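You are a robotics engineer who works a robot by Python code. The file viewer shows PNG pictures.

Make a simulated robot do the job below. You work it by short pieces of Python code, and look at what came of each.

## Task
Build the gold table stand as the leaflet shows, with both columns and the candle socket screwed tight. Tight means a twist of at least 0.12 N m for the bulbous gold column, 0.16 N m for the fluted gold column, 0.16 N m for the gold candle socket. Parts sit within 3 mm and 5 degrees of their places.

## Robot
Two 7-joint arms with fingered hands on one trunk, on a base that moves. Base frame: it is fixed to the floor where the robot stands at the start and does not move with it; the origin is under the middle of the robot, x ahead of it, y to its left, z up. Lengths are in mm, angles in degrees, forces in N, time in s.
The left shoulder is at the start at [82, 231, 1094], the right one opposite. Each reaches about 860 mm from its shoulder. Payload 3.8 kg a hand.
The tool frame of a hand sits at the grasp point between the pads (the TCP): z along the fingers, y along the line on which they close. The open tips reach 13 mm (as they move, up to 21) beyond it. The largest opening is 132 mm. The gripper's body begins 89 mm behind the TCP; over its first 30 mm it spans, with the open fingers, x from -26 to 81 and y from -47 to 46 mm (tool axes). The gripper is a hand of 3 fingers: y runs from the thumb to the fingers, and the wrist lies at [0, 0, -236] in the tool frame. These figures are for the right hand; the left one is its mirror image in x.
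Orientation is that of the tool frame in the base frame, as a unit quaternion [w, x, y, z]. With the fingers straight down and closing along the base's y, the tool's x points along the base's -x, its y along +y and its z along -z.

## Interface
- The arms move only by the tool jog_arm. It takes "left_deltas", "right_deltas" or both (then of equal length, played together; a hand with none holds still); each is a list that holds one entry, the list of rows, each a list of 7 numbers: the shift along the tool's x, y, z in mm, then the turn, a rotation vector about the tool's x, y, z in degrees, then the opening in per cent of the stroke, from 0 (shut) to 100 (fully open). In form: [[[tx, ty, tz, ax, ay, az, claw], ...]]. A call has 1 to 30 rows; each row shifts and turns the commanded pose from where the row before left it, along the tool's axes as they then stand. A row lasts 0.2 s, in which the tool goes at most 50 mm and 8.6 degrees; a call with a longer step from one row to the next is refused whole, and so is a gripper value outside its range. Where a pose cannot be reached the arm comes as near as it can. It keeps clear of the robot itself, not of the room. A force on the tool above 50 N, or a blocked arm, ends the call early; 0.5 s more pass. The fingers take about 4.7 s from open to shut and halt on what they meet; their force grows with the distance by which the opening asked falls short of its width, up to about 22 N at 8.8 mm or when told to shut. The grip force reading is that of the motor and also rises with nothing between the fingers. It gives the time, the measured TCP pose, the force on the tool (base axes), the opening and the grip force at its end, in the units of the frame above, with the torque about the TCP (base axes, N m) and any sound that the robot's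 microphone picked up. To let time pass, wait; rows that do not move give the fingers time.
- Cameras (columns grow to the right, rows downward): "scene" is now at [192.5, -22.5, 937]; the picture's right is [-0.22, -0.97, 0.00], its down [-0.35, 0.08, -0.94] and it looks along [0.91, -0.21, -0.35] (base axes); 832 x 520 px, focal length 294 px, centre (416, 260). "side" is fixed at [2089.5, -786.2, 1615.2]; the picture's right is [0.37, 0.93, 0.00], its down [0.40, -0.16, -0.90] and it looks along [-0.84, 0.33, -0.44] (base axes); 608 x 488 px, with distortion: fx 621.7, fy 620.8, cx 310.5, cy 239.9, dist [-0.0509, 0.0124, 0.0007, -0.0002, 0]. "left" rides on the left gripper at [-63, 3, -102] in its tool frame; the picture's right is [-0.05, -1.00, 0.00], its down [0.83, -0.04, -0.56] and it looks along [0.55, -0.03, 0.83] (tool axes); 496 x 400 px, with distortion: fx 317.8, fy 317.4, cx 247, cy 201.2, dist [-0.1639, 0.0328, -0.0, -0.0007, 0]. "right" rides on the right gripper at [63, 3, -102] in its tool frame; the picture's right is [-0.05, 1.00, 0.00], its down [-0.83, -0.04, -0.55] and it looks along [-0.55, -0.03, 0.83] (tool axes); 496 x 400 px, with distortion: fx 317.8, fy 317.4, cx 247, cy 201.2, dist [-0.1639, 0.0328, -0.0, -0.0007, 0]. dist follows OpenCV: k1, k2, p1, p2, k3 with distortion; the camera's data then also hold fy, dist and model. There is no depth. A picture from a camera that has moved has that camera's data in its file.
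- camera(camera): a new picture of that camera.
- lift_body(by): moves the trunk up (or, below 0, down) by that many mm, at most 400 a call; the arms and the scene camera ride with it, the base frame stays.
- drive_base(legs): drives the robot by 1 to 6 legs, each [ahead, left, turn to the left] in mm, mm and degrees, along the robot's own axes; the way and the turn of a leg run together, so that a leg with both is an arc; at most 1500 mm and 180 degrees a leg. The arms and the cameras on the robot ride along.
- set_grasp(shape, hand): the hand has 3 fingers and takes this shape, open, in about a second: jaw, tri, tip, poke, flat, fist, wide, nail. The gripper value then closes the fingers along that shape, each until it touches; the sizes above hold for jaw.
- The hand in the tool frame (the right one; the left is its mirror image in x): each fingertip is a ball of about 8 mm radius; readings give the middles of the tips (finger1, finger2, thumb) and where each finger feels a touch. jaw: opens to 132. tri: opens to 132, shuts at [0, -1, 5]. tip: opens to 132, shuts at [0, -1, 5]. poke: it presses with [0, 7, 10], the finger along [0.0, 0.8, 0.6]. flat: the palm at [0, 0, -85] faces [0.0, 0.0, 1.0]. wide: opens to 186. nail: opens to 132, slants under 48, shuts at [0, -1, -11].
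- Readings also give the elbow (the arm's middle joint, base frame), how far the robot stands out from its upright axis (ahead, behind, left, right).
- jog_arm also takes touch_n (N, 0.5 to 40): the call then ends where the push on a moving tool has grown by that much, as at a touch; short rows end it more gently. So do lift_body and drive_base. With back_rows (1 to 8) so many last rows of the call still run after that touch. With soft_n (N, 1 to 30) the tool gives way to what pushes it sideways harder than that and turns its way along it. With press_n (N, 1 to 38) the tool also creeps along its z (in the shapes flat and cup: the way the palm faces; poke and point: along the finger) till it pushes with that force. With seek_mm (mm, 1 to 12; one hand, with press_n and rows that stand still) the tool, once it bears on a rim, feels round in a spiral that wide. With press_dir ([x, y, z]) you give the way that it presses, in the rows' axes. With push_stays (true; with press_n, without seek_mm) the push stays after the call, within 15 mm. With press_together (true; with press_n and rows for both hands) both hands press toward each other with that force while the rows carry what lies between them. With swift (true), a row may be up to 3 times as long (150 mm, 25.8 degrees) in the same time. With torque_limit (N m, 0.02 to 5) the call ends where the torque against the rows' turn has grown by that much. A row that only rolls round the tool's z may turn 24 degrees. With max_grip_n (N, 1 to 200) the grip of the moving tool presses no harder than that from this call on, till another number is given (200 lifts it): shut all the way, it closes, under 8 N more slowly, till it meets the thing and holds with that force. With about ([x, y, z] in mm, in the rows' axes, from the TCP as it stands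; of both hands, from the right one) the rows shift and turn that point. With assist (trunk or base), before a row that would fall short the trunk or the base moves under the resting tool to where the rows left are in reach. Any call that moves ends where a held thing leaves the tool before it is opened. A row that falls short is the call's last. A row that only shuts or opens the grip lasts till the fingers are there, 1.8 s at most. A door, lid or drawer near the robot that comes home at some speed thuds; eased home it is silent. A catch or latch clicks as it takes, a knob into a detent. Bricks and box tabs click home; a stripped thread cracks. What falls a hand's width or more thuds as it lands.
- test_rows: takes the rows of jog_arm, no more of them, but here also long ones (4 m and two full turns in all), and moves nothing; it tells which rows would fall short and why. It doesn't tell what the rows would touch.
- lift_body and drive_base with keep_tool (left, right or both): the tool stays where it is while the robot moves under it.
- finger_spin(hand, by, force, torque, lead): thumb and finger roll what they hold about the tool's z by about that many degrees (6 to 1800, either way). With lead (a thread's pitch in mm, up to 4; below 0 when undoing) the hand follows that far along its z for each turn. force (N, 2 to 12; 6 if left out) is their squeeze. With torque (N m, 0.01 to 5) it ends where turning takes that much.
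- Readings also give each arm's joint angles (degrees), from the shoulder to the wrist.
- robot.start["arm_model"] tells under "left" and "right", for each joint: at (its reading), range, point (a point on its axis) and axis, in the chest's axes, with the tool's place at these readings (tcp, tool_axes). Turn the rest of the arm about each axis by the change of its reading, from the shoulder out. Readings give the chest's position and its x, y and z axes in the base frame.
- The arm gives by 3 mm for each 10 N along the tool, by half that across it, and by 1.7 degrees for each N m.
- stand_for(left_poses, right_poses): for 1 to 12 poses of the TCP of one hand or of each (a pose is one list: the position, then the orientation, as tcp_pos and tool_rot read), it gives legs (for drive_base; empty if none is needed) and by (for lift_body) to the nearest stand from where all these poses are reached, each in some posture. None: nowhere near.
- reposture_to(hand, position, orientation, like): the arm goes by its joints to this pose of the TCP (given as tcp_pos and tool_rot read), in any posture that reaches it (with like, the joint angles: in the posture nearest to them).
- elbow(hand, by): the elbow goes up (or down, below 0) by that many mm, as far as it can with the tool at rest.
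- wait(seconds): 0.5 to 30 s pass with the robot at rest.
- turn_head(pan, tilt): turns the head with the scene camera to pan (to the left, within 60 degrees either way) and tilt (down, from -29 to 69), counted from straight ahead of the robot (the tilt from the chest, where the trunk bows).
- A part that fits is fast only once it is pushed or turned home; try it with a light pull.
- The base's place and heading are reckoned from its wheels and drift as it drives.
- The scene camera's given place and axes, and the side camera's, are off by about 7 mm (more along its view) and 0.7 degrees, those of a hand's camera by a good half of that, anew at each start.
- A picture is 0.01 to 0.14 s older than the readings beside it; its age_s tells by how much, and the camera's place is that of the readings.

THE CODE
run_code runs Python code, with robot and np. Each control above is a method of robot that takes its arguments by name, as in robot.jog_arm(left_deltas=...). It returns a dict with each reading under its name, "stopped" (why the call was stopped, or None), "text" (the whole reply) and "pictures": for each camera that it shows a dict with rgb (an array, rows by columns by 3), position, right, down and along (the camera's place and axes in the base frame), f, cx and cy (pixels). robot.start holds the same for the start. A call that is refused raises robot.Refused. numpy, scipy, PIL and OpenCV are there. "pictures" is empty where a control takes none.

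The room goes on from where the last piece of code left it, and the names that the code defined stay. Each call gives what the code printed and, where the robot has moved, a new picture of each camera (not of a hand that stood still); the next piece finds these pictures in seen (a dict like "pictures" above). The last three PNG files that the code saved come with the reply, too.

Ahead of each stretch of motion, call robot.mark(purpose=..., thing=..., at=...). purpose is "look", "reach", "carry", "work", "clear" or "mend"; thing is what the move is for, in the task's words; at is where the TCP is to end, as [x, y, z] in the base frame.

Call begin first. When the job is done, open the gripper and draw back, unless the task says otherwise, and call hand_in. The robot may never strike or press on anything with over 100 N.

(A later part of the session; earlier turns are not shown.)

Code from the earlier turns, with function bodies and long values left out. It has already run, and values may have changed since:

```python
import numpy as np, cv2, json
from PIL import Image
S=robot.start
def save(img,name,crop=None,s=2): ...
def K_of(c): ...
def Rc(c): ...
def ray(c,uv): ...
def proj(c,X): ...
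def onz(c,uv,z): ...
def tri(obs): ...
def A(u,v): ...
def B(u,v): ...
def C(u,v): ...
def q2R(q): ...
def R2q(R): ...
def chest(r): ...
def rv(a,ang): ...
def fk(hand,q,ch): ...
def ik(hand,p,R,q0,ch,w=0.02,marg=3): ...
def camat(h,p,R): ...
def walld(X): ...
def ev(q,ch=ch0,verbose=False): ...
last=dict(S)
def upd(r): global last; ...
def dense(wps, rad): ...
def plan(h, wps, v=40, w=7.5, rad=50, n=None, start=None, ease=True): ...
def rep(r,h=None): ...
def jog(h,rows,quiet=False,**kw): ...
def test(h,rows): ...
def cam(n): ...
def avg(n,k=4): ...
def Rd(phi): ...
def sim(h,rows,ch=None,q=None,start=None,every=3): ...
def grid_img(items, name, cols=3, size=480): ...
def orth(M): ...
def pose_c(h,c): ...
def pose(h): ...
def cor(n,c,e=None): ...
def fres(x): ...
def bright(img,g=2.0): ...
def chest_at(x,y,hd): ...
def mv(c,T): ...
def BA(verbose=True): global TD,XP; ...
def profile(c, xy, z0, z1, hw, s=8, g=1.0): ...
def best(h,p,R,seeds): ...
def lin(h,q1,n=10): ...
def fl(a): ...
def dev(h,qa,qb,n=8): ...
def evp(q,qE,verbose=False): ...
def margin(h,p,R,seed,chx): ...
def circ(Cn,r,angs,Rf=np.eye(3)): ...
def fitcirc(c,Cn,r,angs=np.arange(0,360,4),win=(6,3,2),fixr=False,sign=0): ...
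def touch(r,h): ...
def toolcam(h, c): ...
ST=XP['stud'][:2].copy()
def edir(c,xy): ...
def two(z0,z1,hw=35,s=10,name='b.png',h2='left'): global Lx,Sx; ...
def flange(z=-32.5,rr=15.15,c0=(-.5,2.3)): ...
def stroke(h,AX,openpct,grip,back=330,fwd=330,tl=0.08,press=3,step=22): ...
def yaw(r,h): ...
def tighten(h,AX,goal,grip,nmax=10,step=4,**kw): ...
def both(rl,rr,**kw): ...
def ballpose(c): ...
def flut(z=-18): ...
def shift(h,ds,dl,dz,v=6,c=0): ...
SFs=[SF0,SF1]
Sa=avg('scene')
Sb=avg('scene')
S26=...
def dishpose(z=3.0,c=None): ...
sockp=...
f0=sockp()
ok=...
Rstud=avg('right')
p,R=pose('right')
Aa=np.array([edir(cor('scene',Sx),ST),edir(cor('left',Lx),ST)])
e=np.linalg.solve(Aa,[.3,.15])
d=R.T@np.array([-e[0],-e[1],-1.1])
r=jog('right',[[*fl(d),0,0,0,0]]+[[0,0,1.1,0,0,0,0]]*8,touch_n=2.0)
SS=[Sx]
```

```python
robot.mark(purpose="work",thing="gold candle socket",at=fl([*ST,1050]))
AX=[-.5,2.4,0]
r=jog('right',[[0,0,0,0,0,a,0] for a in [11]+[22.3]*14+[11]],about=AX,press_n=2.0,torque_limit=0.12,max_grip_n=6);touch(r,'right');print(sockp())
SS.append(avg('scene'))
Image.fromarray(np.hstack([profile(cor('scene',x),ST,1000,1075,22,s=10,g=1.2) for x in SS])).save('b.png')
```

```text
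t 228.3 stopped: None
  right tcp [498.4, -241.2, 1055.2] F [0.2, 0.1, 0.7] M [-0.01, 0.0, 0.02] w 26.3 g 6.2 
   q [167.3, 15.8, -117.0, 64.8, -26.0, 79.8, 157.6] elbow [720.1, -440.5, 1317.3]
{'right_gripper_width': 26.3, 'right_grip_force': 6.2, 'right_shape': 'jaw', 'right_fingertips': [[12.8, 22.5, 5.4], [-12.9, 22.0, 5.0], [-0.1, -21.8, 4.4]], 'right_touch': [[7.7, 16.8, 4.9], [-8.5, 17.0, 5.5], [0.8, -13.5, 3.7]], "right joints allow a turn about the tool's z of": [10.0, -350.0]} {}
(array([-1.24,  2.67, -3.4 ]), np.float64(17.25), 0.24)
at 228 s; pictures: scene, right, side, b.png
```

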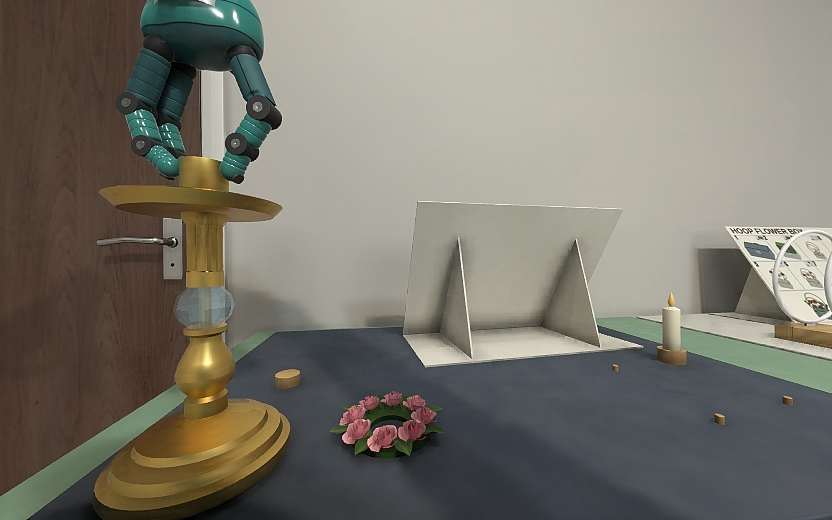

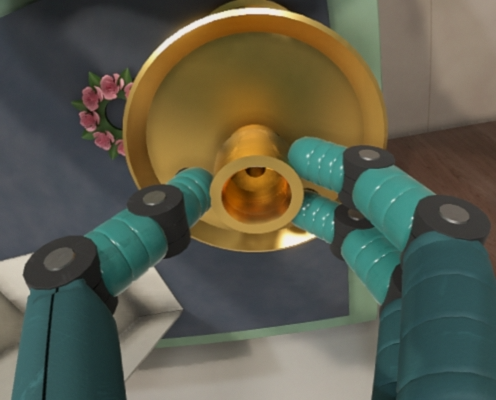

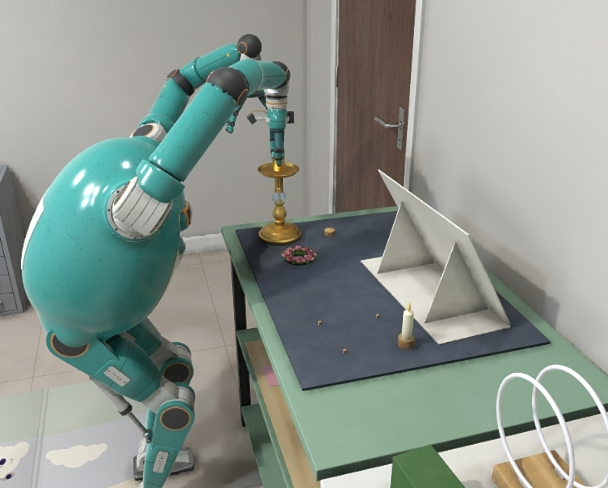

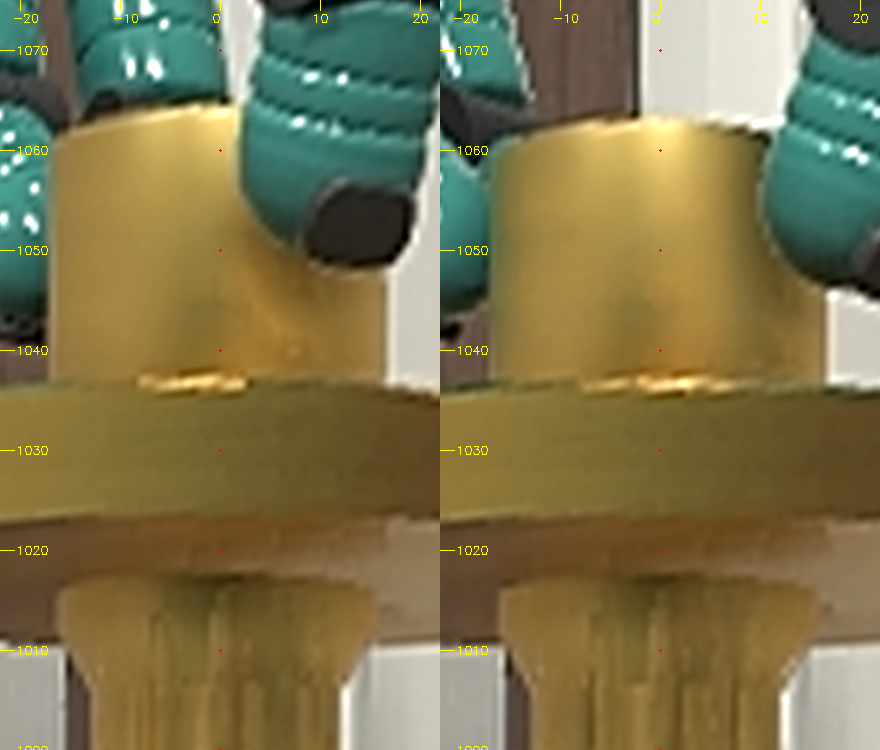

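```python
for i in range(3):
    r=stroke('right',AX,31,6.5,back=330 if i==0 else 326,fwd=326,tl=0.09,press=2.0,step=22 if i<2 else 16)
    SS.append(avg('scene'));f=sockp();print(f)
    if r['stopped'] or abs(f[0][1]-2.5)>2 or r['right_gripper_width']<22: break
Image.fromarray(np.hstack([profile(cor('scene',x),ST,1000,1075,15,s=10,g=1.2) for x in SS])).save('b.png')
two(995,1075,name='a.png')
```

```text
regrip 27.1 6.0 [[8.3, 17.3, 5.9], [-9.8, 16.5, 5.6], [1.0, -14.3, 3.8]]
t 238.1 stopped: None
  right tcp [498.0, -241.4, 1051.8] F [-1.1, -0.3, 1.4] M [-0.01, 0.04, 0.03] w 26.7 g 5.7 
   q [157.0, 19.5, -98.5, 65.7, -45.1, 86.2, 163.9] elbow [747.9, -402.4, 1282.5]
turned 325.9
{'right_gripper_width': 26.7, 'right_grip_force': 5.7, 'right_shape': 'jaw', 'right_fingertips': [[12.5, 22.1, 5.1], [-12.2, 21.9, 4.9], [0.4, -21.3, 4.0]], 'right_touch': [[7.8, 17.3, 5.2], [-9.1, 15.6, 6.2], [1.3, -14.6, 3.6]], "right joints allow a turn about the tool's z of": [20.0, -340.0]} {}
(array([-2.17,  2.64, -3.4 ]), np.float64(17.56), 0.14)
regrip 27.1 6.4 [[7.2, 17.7, 5.3], [-9.0, 16.8, 5.1], [0.4, -13.9, 3.6]]
t 247.8 stopped: None
  right tcp [497.5, -240.5, 1049.6] F [-0.8, 0.6, 0.8] M [0.0, 0.03, -0.01] w 27.9 g 5.9 
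   q [156.3, 19.6, -97.6, 66.0, -46.1, 86.4, 164.5] elbow [751.7, -400.4, 1283.8]
turned 326.0
{'right_gripper_width': 27.9, 'right_grip_force': 5.9, 'right_shape': 'jaw', 'right_fingertips': [[12.2, 22.3, 5.1], [-11.9, 22.4, 5.1], [0.3, -20.6, 3.4]], 'right_touch': [[8.5, 17.6, 4.6], [-8.8, 16.7, 4.9], [1.4, -13.9, 3.8]], "right joints allow a turn about the tool's z of": [20.0, -340.0]} {}
(array([-3.36,  2.69, -3.4 ]), np.float64(17.74), 0.24)
regrip 29.2 4.9 [[7.3, 17.0, 5.2], [-10.1, 16.8, 4.9], [-0.1, -14.7, 4.2]]
t 258.1 stopped: None
  right tcp [497.3, -241.1, 1046.7] F [-1.9, 0.8, 3.2] M [0.01, 0.03, 0.04] w 27.9 g 6.5 
   q [159.8, 19.1, -104.0, 66.6, -40.0, 82.9, 161.3] elbow [747.2, -413.1, 1293.2]
turned 325.8
{'right_gripper_width': 27.9, 'right_grip_force': 6.5, 'right_shape': 'jaw', 'right_fingertips': [[12.0, 22.6, 4.8], [-11.6, 21.9, 4.9], [0.2, -22.1, 3.2]], 'right_touch': [[7.8, 17.0, 4.6], [-9.4, 17.4, 5.2], [-1.0, -14.9, 4.4]], "right joints allow a turn about the tool's z of": [20.0, -340.0]} {}
(array([-0.39,  2.05, -3.4 ]), np.float64(16.95), 0.88)
at 258 s; pictures: scene, right, side, b.png, a.png
```

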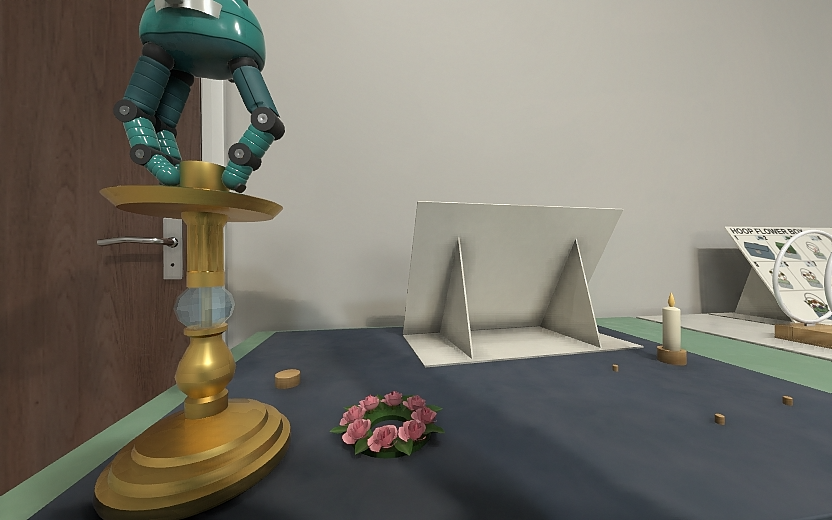

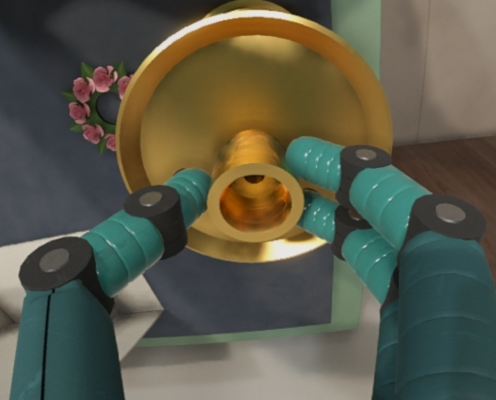

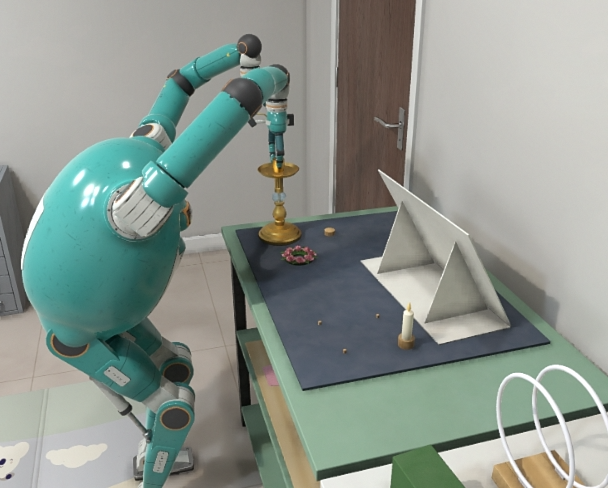

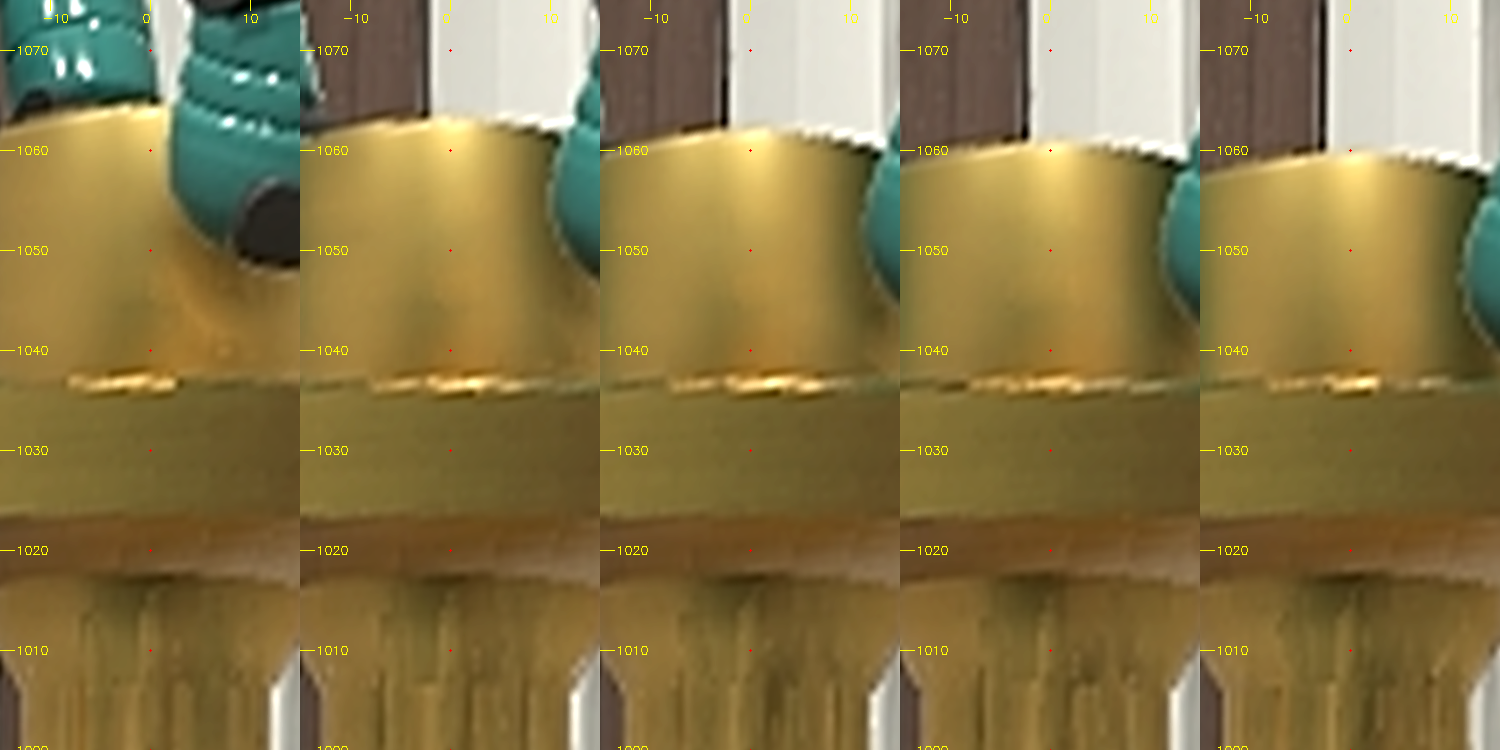

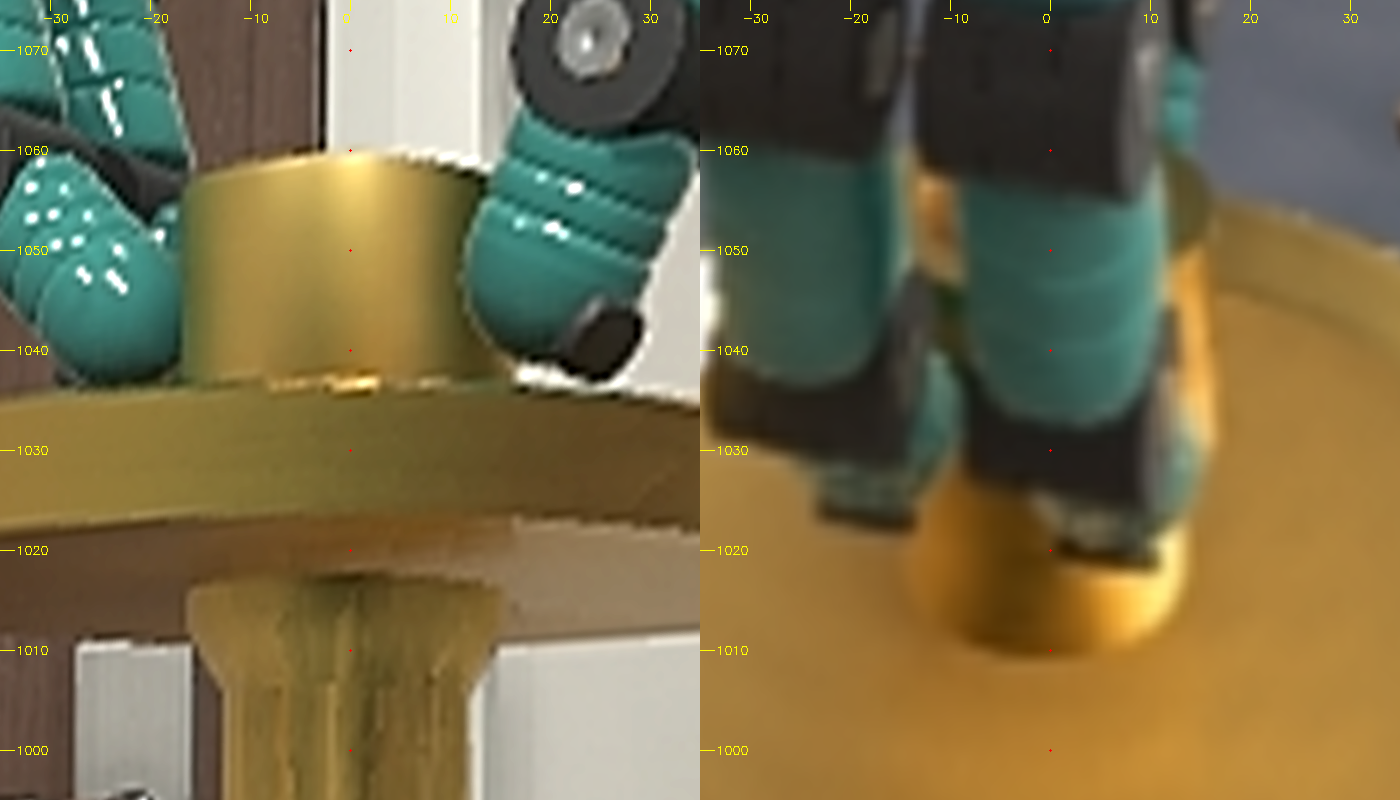

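```python
r=stroke('right',AX,31,7.9,back=245,fwd=118,tl=0.09,press=2.5,step=15)
if not r['stopped']:
    r=tighten('right',AX,0.10,11,nmax=8,step=8,press_n=3)
SA=avg('scene')
r=tighten('right',AX,0.215,14,nmax=9,step=4,press_n=3.5);touch(r,'right')
ms=[]
for i in range(2):
    r=upd(robot.wait(seconds=0.5));ms.append(r['right_moment'][2])
print(ms)
SS.append(avg('scene'))
Image.fromarray(np.hstack([profile(cor('scene',x),ST,905,1075,30,s=7,g=1.2) for x in (SS[-2],SA,SS[-1])])).save('b.png')
```

```text
regrip 26.3 7.5 [[8.3, 16.9, 5.4], [-8.3, 16.8, 4.9], [0.8, -15.2, 4.6]]
t 265.1 stopped: None
  right tcp [495.0, -238.5, 1045.1] F [-1.6, -0.9, 3.4] M [-0.02, 0.01, 0.02] w 26.4 g 8.1 
   q [146.8, 18.8, -81.8, 65.2, -61.2, 94.5, 43.5] elbow [760.7, -376.1, 1244.9]
turned 118.5
{'right_gripper_width': 26.4, 'right_grip_force': 8.1, 'right_shape': 'jaw', 'right_fingertips': [[11.8, 20.8, 5.2], [-12.8, 21.3, 5.2], [0.2, -19.7, 4.1]], 'right_touch': [[7.6, 16.4, 5.1], [-8.7, 16.4, 4.9], [0.2, -15.1, 3.6]], "right joints allow a turn about the tool's z of": [150.0, -220.0]} {}
0 265.9 yaw 16.9 z 1045.1 F [-1.2, 1.0, 2.9] M [-0.04, -0.02, 0.05] w 25.5 g 10.9 None []
1 266.6 yaw 8.8 z 1043.9 F [-1.8, 1.4, 2.4] M [-0.02, 0.03, 0.04] w 25.4 g 11.1 None []
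2 267.5 yaw 0.7 z 1043.9 F [-2.4, 0.6, 2.9] M [-0.02, 0.02, 0.03] w 25.1 g 11.3 None []
3 268.4 yaw -7.1 z 1044.5 F [-1.6, 0.9, 3.6] M [-0.04, -0.02, 0.11] w 25.1 g 11.2 None []
0 269.2 yaw -11.2 z 1044.2 F [-2.4, 1.0, 2.6] M [-0.01, 0.06, 0.11] w 25.9 g 13.7 None []
1 269.9 yaw -15.1 z 1044.2 F [-1.1, 0.1, 1.0] M [-0.01, 0.03, 0.14] w 25.9 g 14.2 None []
2 270.6 yaw -19.1 z 1044.2 F [-1.5, 0.2, 3.1] M [-0.03, 0.04, 0.13] w 26.0 g 14.1 None []
3 271.5 yaw -23.1 z 1043.8 F [-0.5, -0.7, 2.4] M [-0.04, 0.03, 0.18] w 26.0 g 13.9 None []
4 272.4 yaw -26.9 z 1043.7 F [-1.4, -1.4, 3.1] M [-0.02, 0.02, 0.19] w 26.2 g 13.6 None []
5 273.2 yaw -30.9 z 1043.7 F [-0.3, 1.2, 2.8] M [-0.02, 0.02, 0.2] w 26.3 g 13.7 None []
6 273.9 yaw -34.6 z 1043.1 F [-0.8, 0.6, 3.4] M [0.0, 0.01, 0.2] w 26.3 g 14.0 None []
7 274.7 yaw -38.9 z 1043.1 F [-1.0, 0.8, 2.4] M [0.01, -0.01, 0.19] w 26.3 g 13.4 None []
8 275.6 yaw -42.8 z 1043.2 F [-0.1, -0.1, 2.6] M [-0.03, 0.04, 0.1] w 26.2 g 14.2 None []
{'right_gripper_width': 26.2, 'right_grip_force': 14.2, 'right_shape': 'jaw', 'right_fingertips': [[12.8, 20.4, 5.6], [-11.9, 22.6, 5.5], [0.2, -19.7, 4.1]], 'right_touch': [[8.6, 17.2, 5.5], [-9.9, 17.4, 4.7], [-1.0, -15.1, 3.8]], "right joints allow a turn about the tool's z of": [80.0, -280.0]} {}
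[0.14, 0.11]
at 277 s; pictures: scene, right, side, b.png
```

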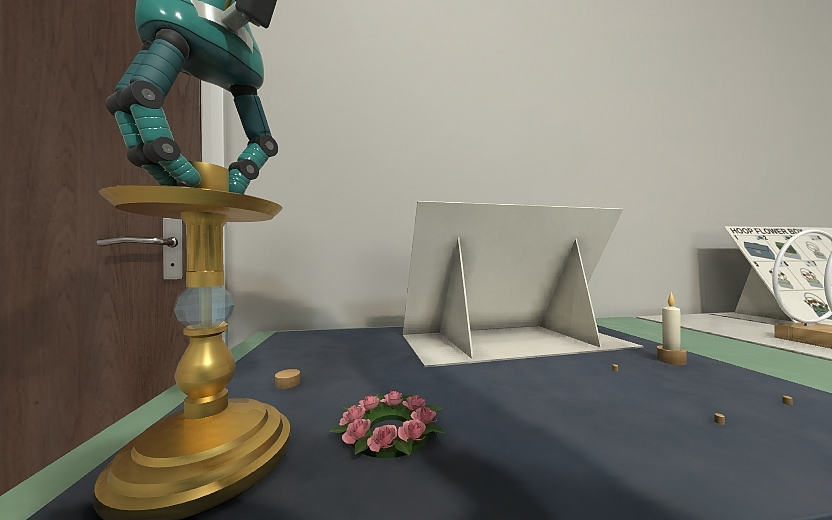

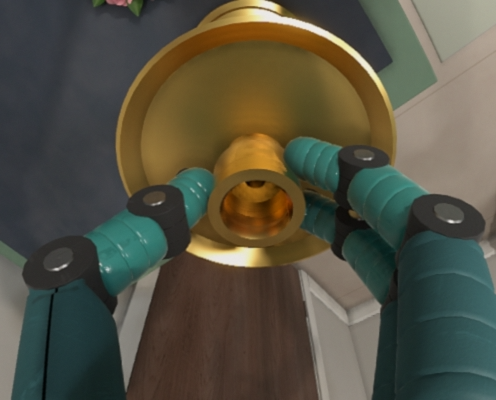

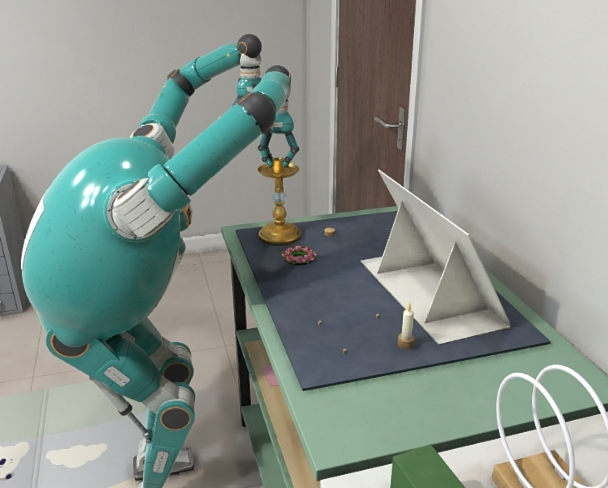

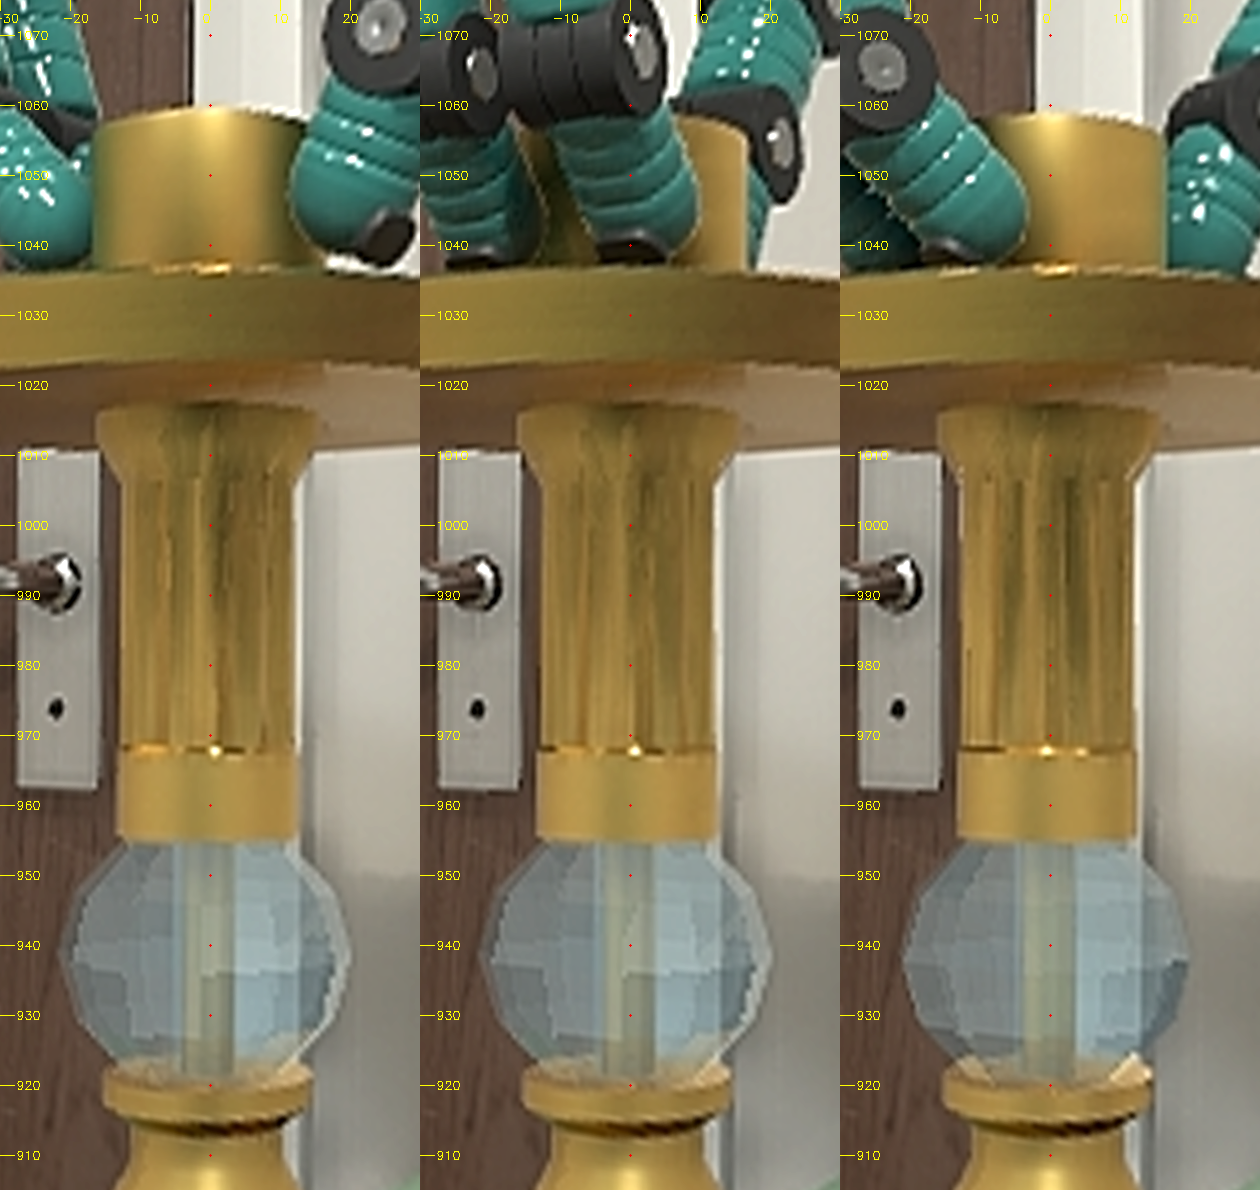

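```python
print([k for k in last.keys() if k not in S])
print({k:v for k,v in last.items() if k not in S and not k.startswith(('left','right'))})
Sn=avg('scene',8)
Image.fromarray(np.vstack([profile(cor('scene',x),ST,778,900,72,s=6,g=1.2) for x in (SA,Sn)])).save('b.png')
a=profile(cor('scene',SA),ST,778,1075,72,s=5).astype(float);b=profile(cor('scene',Sn),ST,778,1075,72,s=5).astype(float)
Image.fromarray(np.clip(128+(b-a)*5,0,255).astype(np.uint8)).save('a.png')
```

```text
["left joints allow a turn about the tool's z of", 'left_mean force', 'right_mean force', 'cut short', "right joints allow a turn about the tool's z of", 'right_touch', 'stopped in row 8 (right hand)', 'stopped in row 15 (right hand)', 'left_touch', 'stopped in row 9 (right hand)']
{'cut short': 'leg 1', 'stopped in row 8 (right hand)': "the force on the tool changed by as much as was asked; the commanded pose now lies on the row's line, as far along as the tool got", 'stopped in row 15 (right hand)': 'the torque grew by the amount asked; the commanded pose is now the measured one', 'stopped in row 9 (right hand)': "the force on the tool changed by as much as was asked; the commanded pose now lies on the row's line, as far along as the tool got"}
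at 277 s; pictures: b.png, a.png
```

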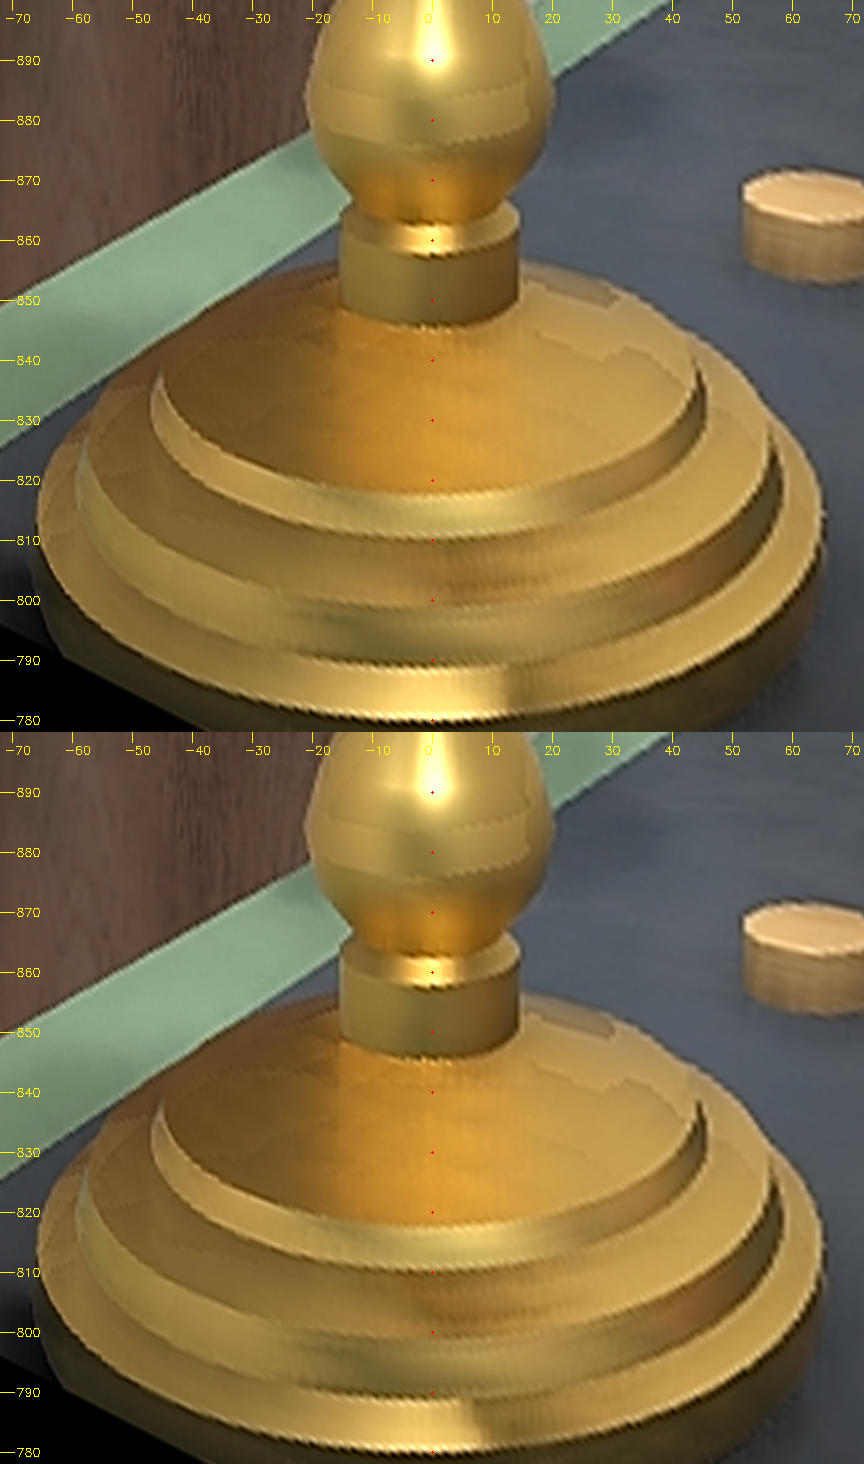

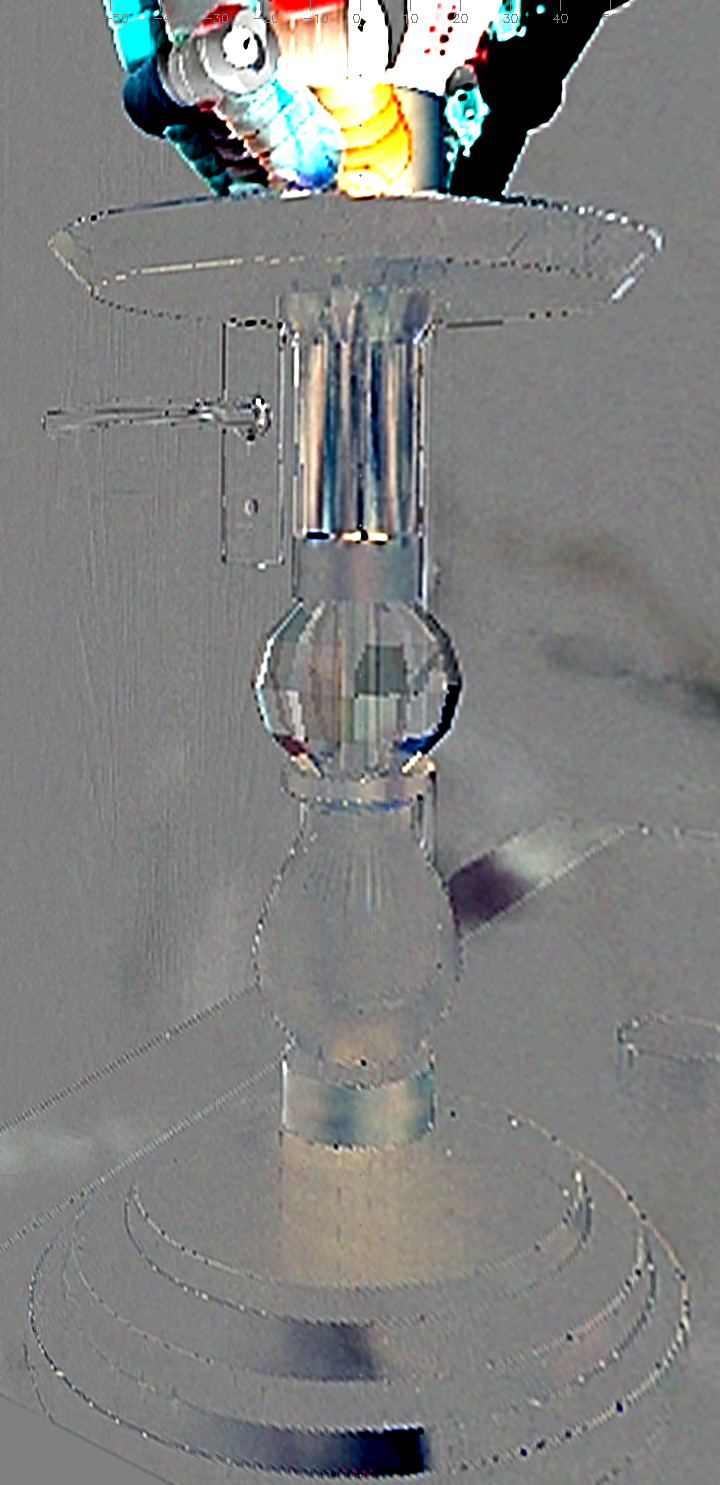

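```python
def unwrap(c,prof,z0,z1,s=10,g=1.0):
    c=cor('scene',c);ctr=ST-0.4*edir(c,ST);az=np.degrees(np.arctan2(*(c['position'][:2]-ctr)[::-1]))
    a,z=np.meshgrid(np.arange(-70,70,.1),np.arange(z1,z0,-1/s));rr=np.interp(z,prof[0],prof[1])
    X=np.c_[(ctr[0]+rr*np.cos(np.radians(az+a))).ravel(),(ctr[1]+rr*np.sin(np.radians(az+a))).ravel(),z.ravel()]
    uv=proj(c,X).reshape(*a.shape,2).astype(np.float32);t=cv2.remap(c['rgb'],uv[...,0],uv[...,1],cv2.INTER_CUBIC).astype(float)
    t=np.clip((t-t.mean((0,1)))*g+128,0,255).astype(np.uint8)
    for d in range(-60,70,10): cv2.line(t,((d+70)*10,0),((d+70)*10,8),(255,0,0),1);cv2.putText(t,str(d),((d+70)*10-8,20),0,.4,(255,0,0),1)
    t[-2:]=0;return t
seq=[SFs[4],Sa,Sb,S26,SS[-2],SA,Sn]
Image.fromarray(np.vstack([unwrap(x,([921,929,938,947,955],[10,17,20,17,10]),928,948,s=7,g=2.5) for x in seq])).save('a.png')
Image.fromarray(np.vstack([unwrap(x,([950,1010],[12,12]),964,984,s=7,g=2.5) for x in seq])).save('b.png')
```

```text
at 277 s; pictures: a.png, b.png
```

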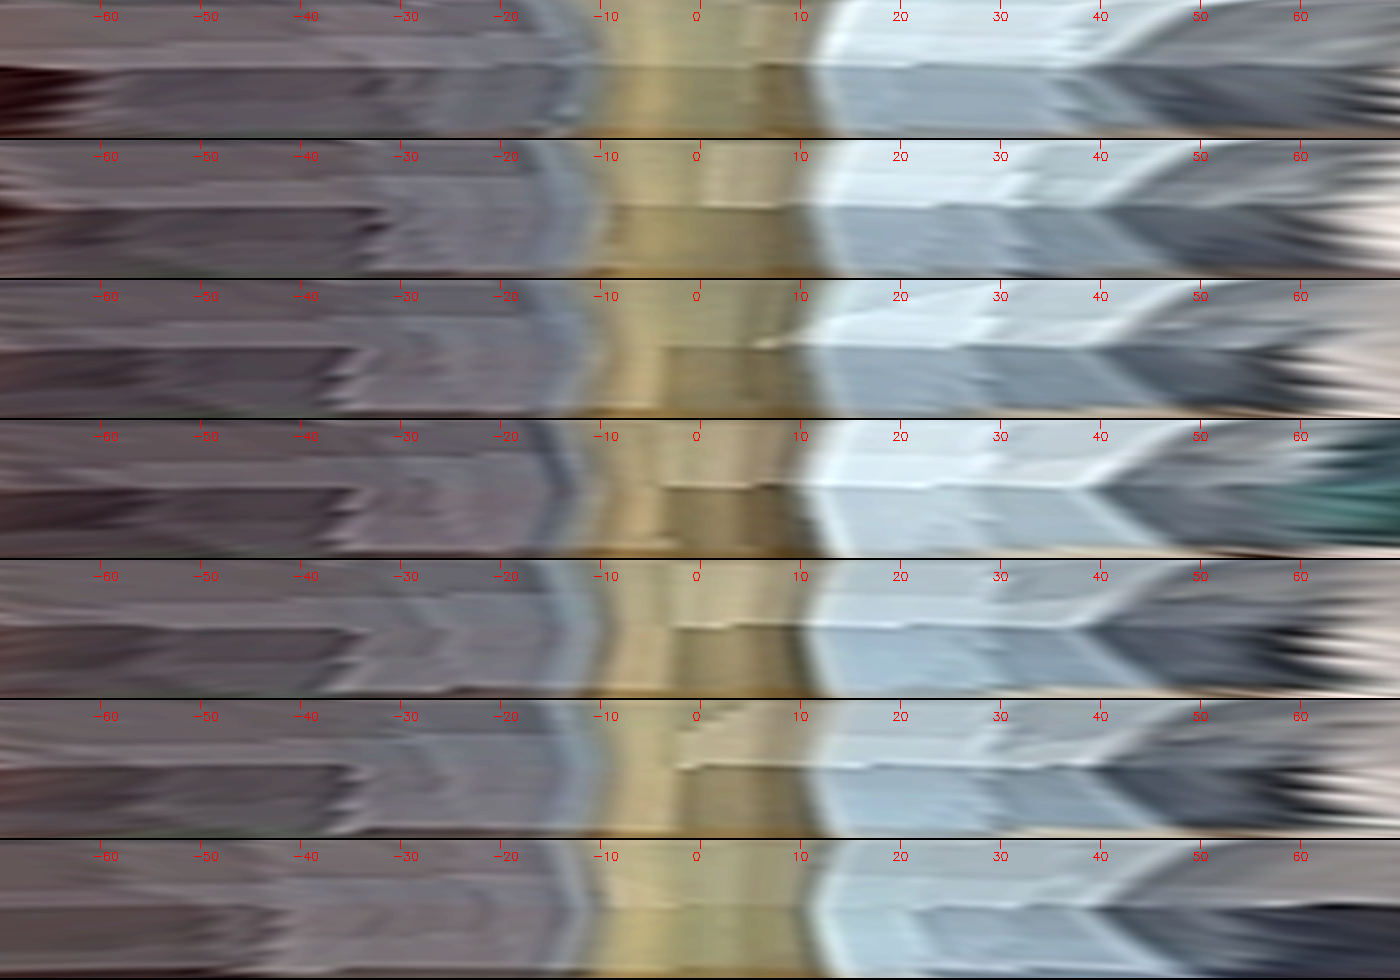

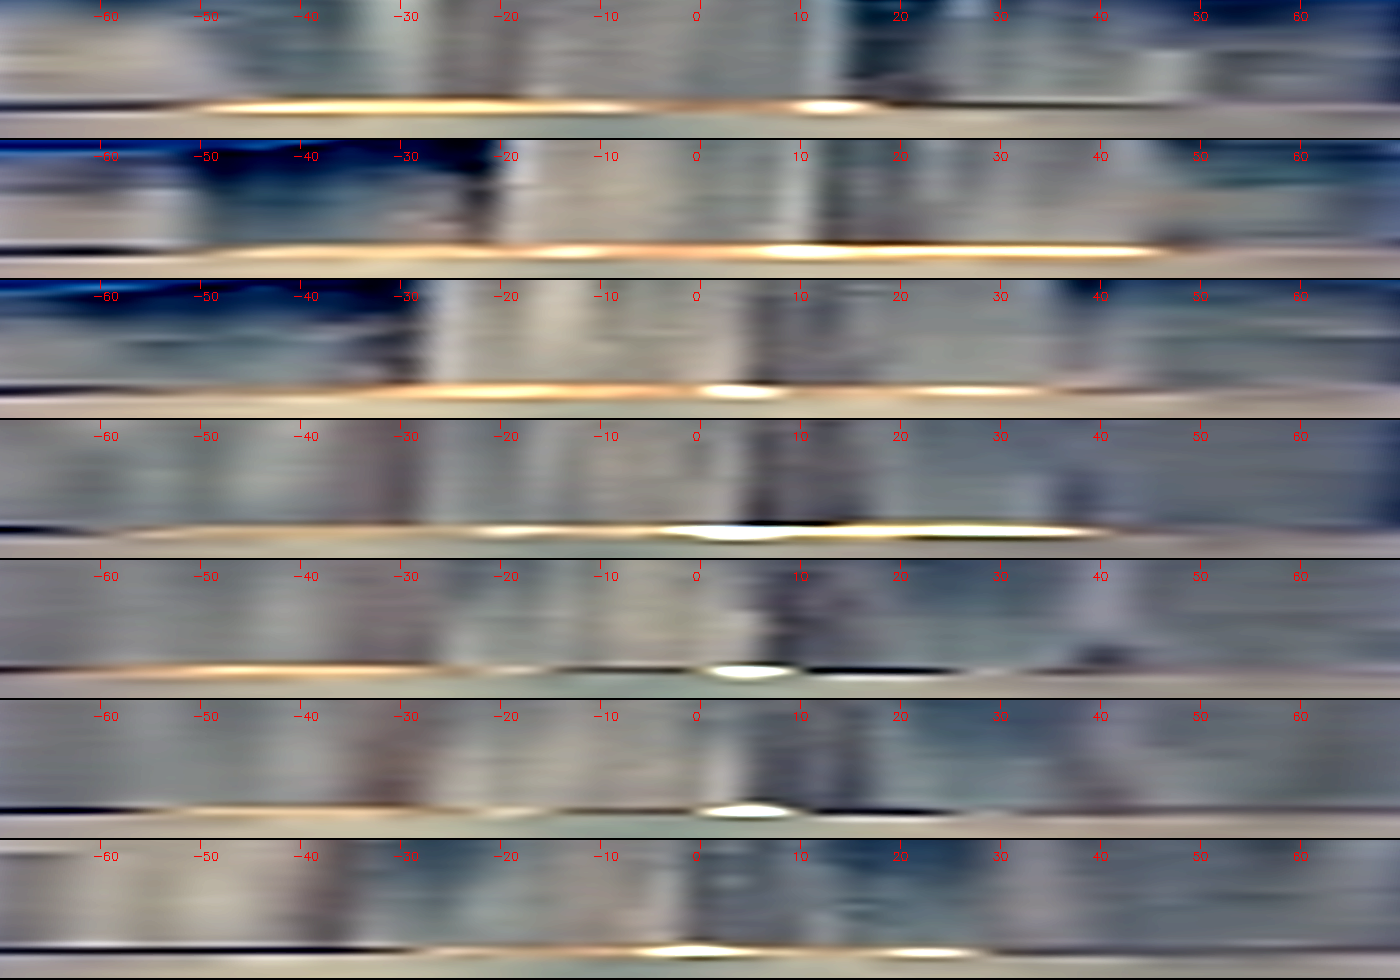

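```python
for i in range(3):
    r=jog('right',[[0,0,0,0,0,1.0,0]],quiet=True,about=AX);m=[r['right_moment'][2]]
    extra=[l for l in r['text'].split('\n') if not l.startswith(('left','right','clock','trunk','robot','stands','chest','head'))]
    r=upd(robot.wait(seconds=0.5));m.append(r['right_moment'][2]);print(yaw(r,'right'),m,r['right_mean force'],extra)
    if np.mean(m)>=0.175: break
Sm=avg('scene',8)
Image.fromarray(np.vstack([unwrap(x,([921,929,938,947,955],[10,17,20,17,10]),928,948,s=7,g=2.5) for x in (Sn,Sm)]+[unwrap(x,([950,1010],[12,12]),964,984,s=7,g=2.5) for x in (Sn,Sm)])).save('a.png')
```

```text
-43.8 [0.1, 0.12] [0.53, -0.67, 2.97] []
-44.8 [0.14, 0.1] [-0.24, -1.76, 2.87] []
-45.5 [0.12, 0.1] [0.05, -0.54, 3.19] []
at 279 s; pictures: scene, side, a.png
```

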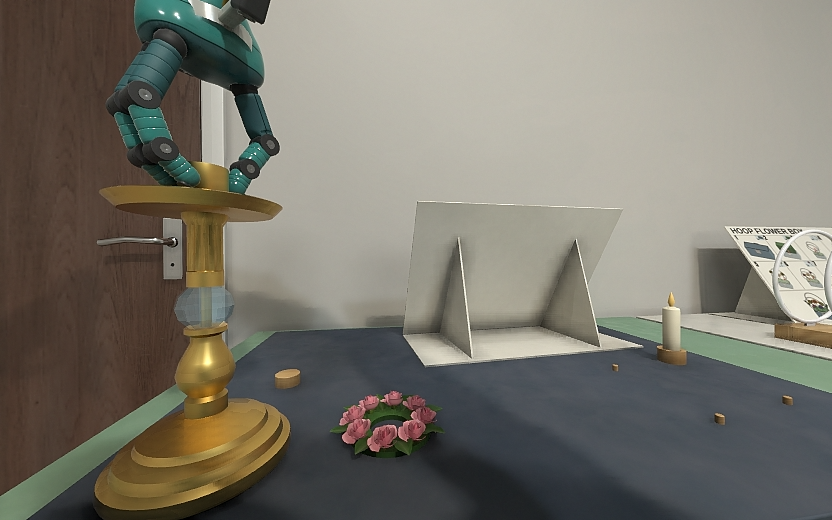

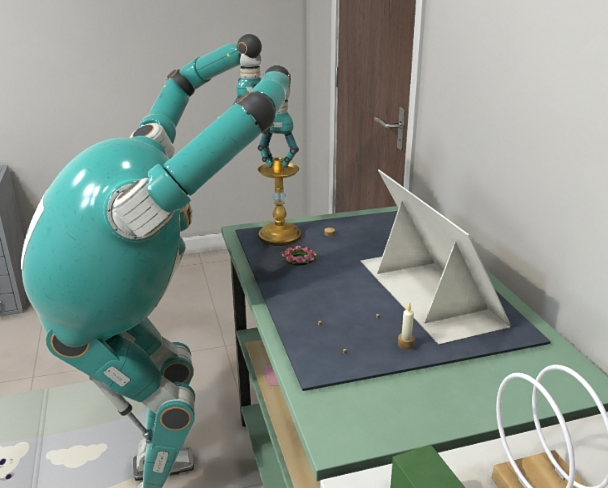

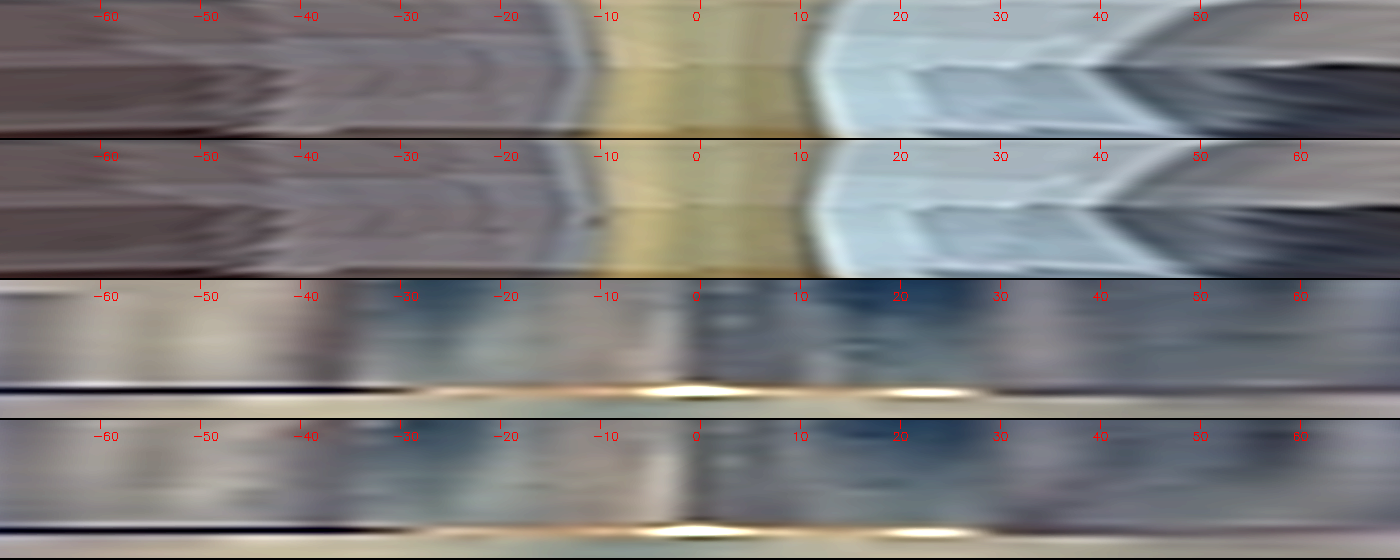

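```python
Ra=avg('right',8)
r=jog('right',[[0,0,0,0,0,0,0]],max_grip_n=20);touch(r,'right')
for i in range(3):
    r=jog('right',[[0,0,0,0,0,2.0,0]],quiet=True,about=AX);m=[r['right_moment'][2]]
    extra=[l for l in r['text'].split('\n') if not l.startswith(('left','right','clock','trunk','robot','stands','chest','head'))]
    r=upd(robot.wait(seconds=0.5));m.append(r['right_moment'][2]);print(yaw(r,'right'),m,r['right_mean force'],r['right_gripper_width'],r['right_grip_force'],r['right_fingertips'],extra)
    if np.mean(m)>=0.175: break
Sm2=avg('scene',8);Rb_=avg('right',8)
Image.fromarray(np.vstack([unwrap(x,([921,929,938,947,955],[10,17,20,17,10]),928,948,s=7,g=2.5) for x in (Sm,Sm2)]+[unwrap(x,([950,1010],[12,12]),964,984,s=7,g=2.5) for x in (Sm,Sm2)])).save('a.png')
grid_img([(bright(x['rgb'],1.4),(256,195),62,'',[]) for x in (Ra,Rb_)],'b.png',2,760)
```

```text
t 280.1 stopped: None
  right tcp [498.8, -240.6, 1042.7] F [0.9, -0.5, 2.3] M [-0.04, 0.04, 0.11] w 26.3 g 19.9 
   q [151.7, 19.9, -90.6, 66.4, -53.0, 89.5, 110.8] elbow [757.9, -386.0, 1262.9]
{'right_mean force': [0.34, -0.95, 2.49], 'right_gripper_width': 26.3, 'right_grip_force': 19.9, 'right_shape': 'jaw', 'right_fingertips': [[12.3, 18.6, 3.9], [-11.9, 22.6, 5.5], [0.3, -20.1, 4.1]], 'right_touch': [[7.8, 15.8, 4.2], [-10.6, 16.8, 5.0], [-1.5, -13.7, 4.0]], "right joints allow a turn about the tool's z of": [70.0, -290.0]} {}
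-47.6 [0.2, 0.16] [1.09, -2.69, 3.15] 26.1 20.0 [[12.3, 18.6, 3.9], [-11.9, 22.6, 5.5], [0.3, -20.1, 4.1]] []
at 281 s; pictures: scene, side, a.png, b.png
```

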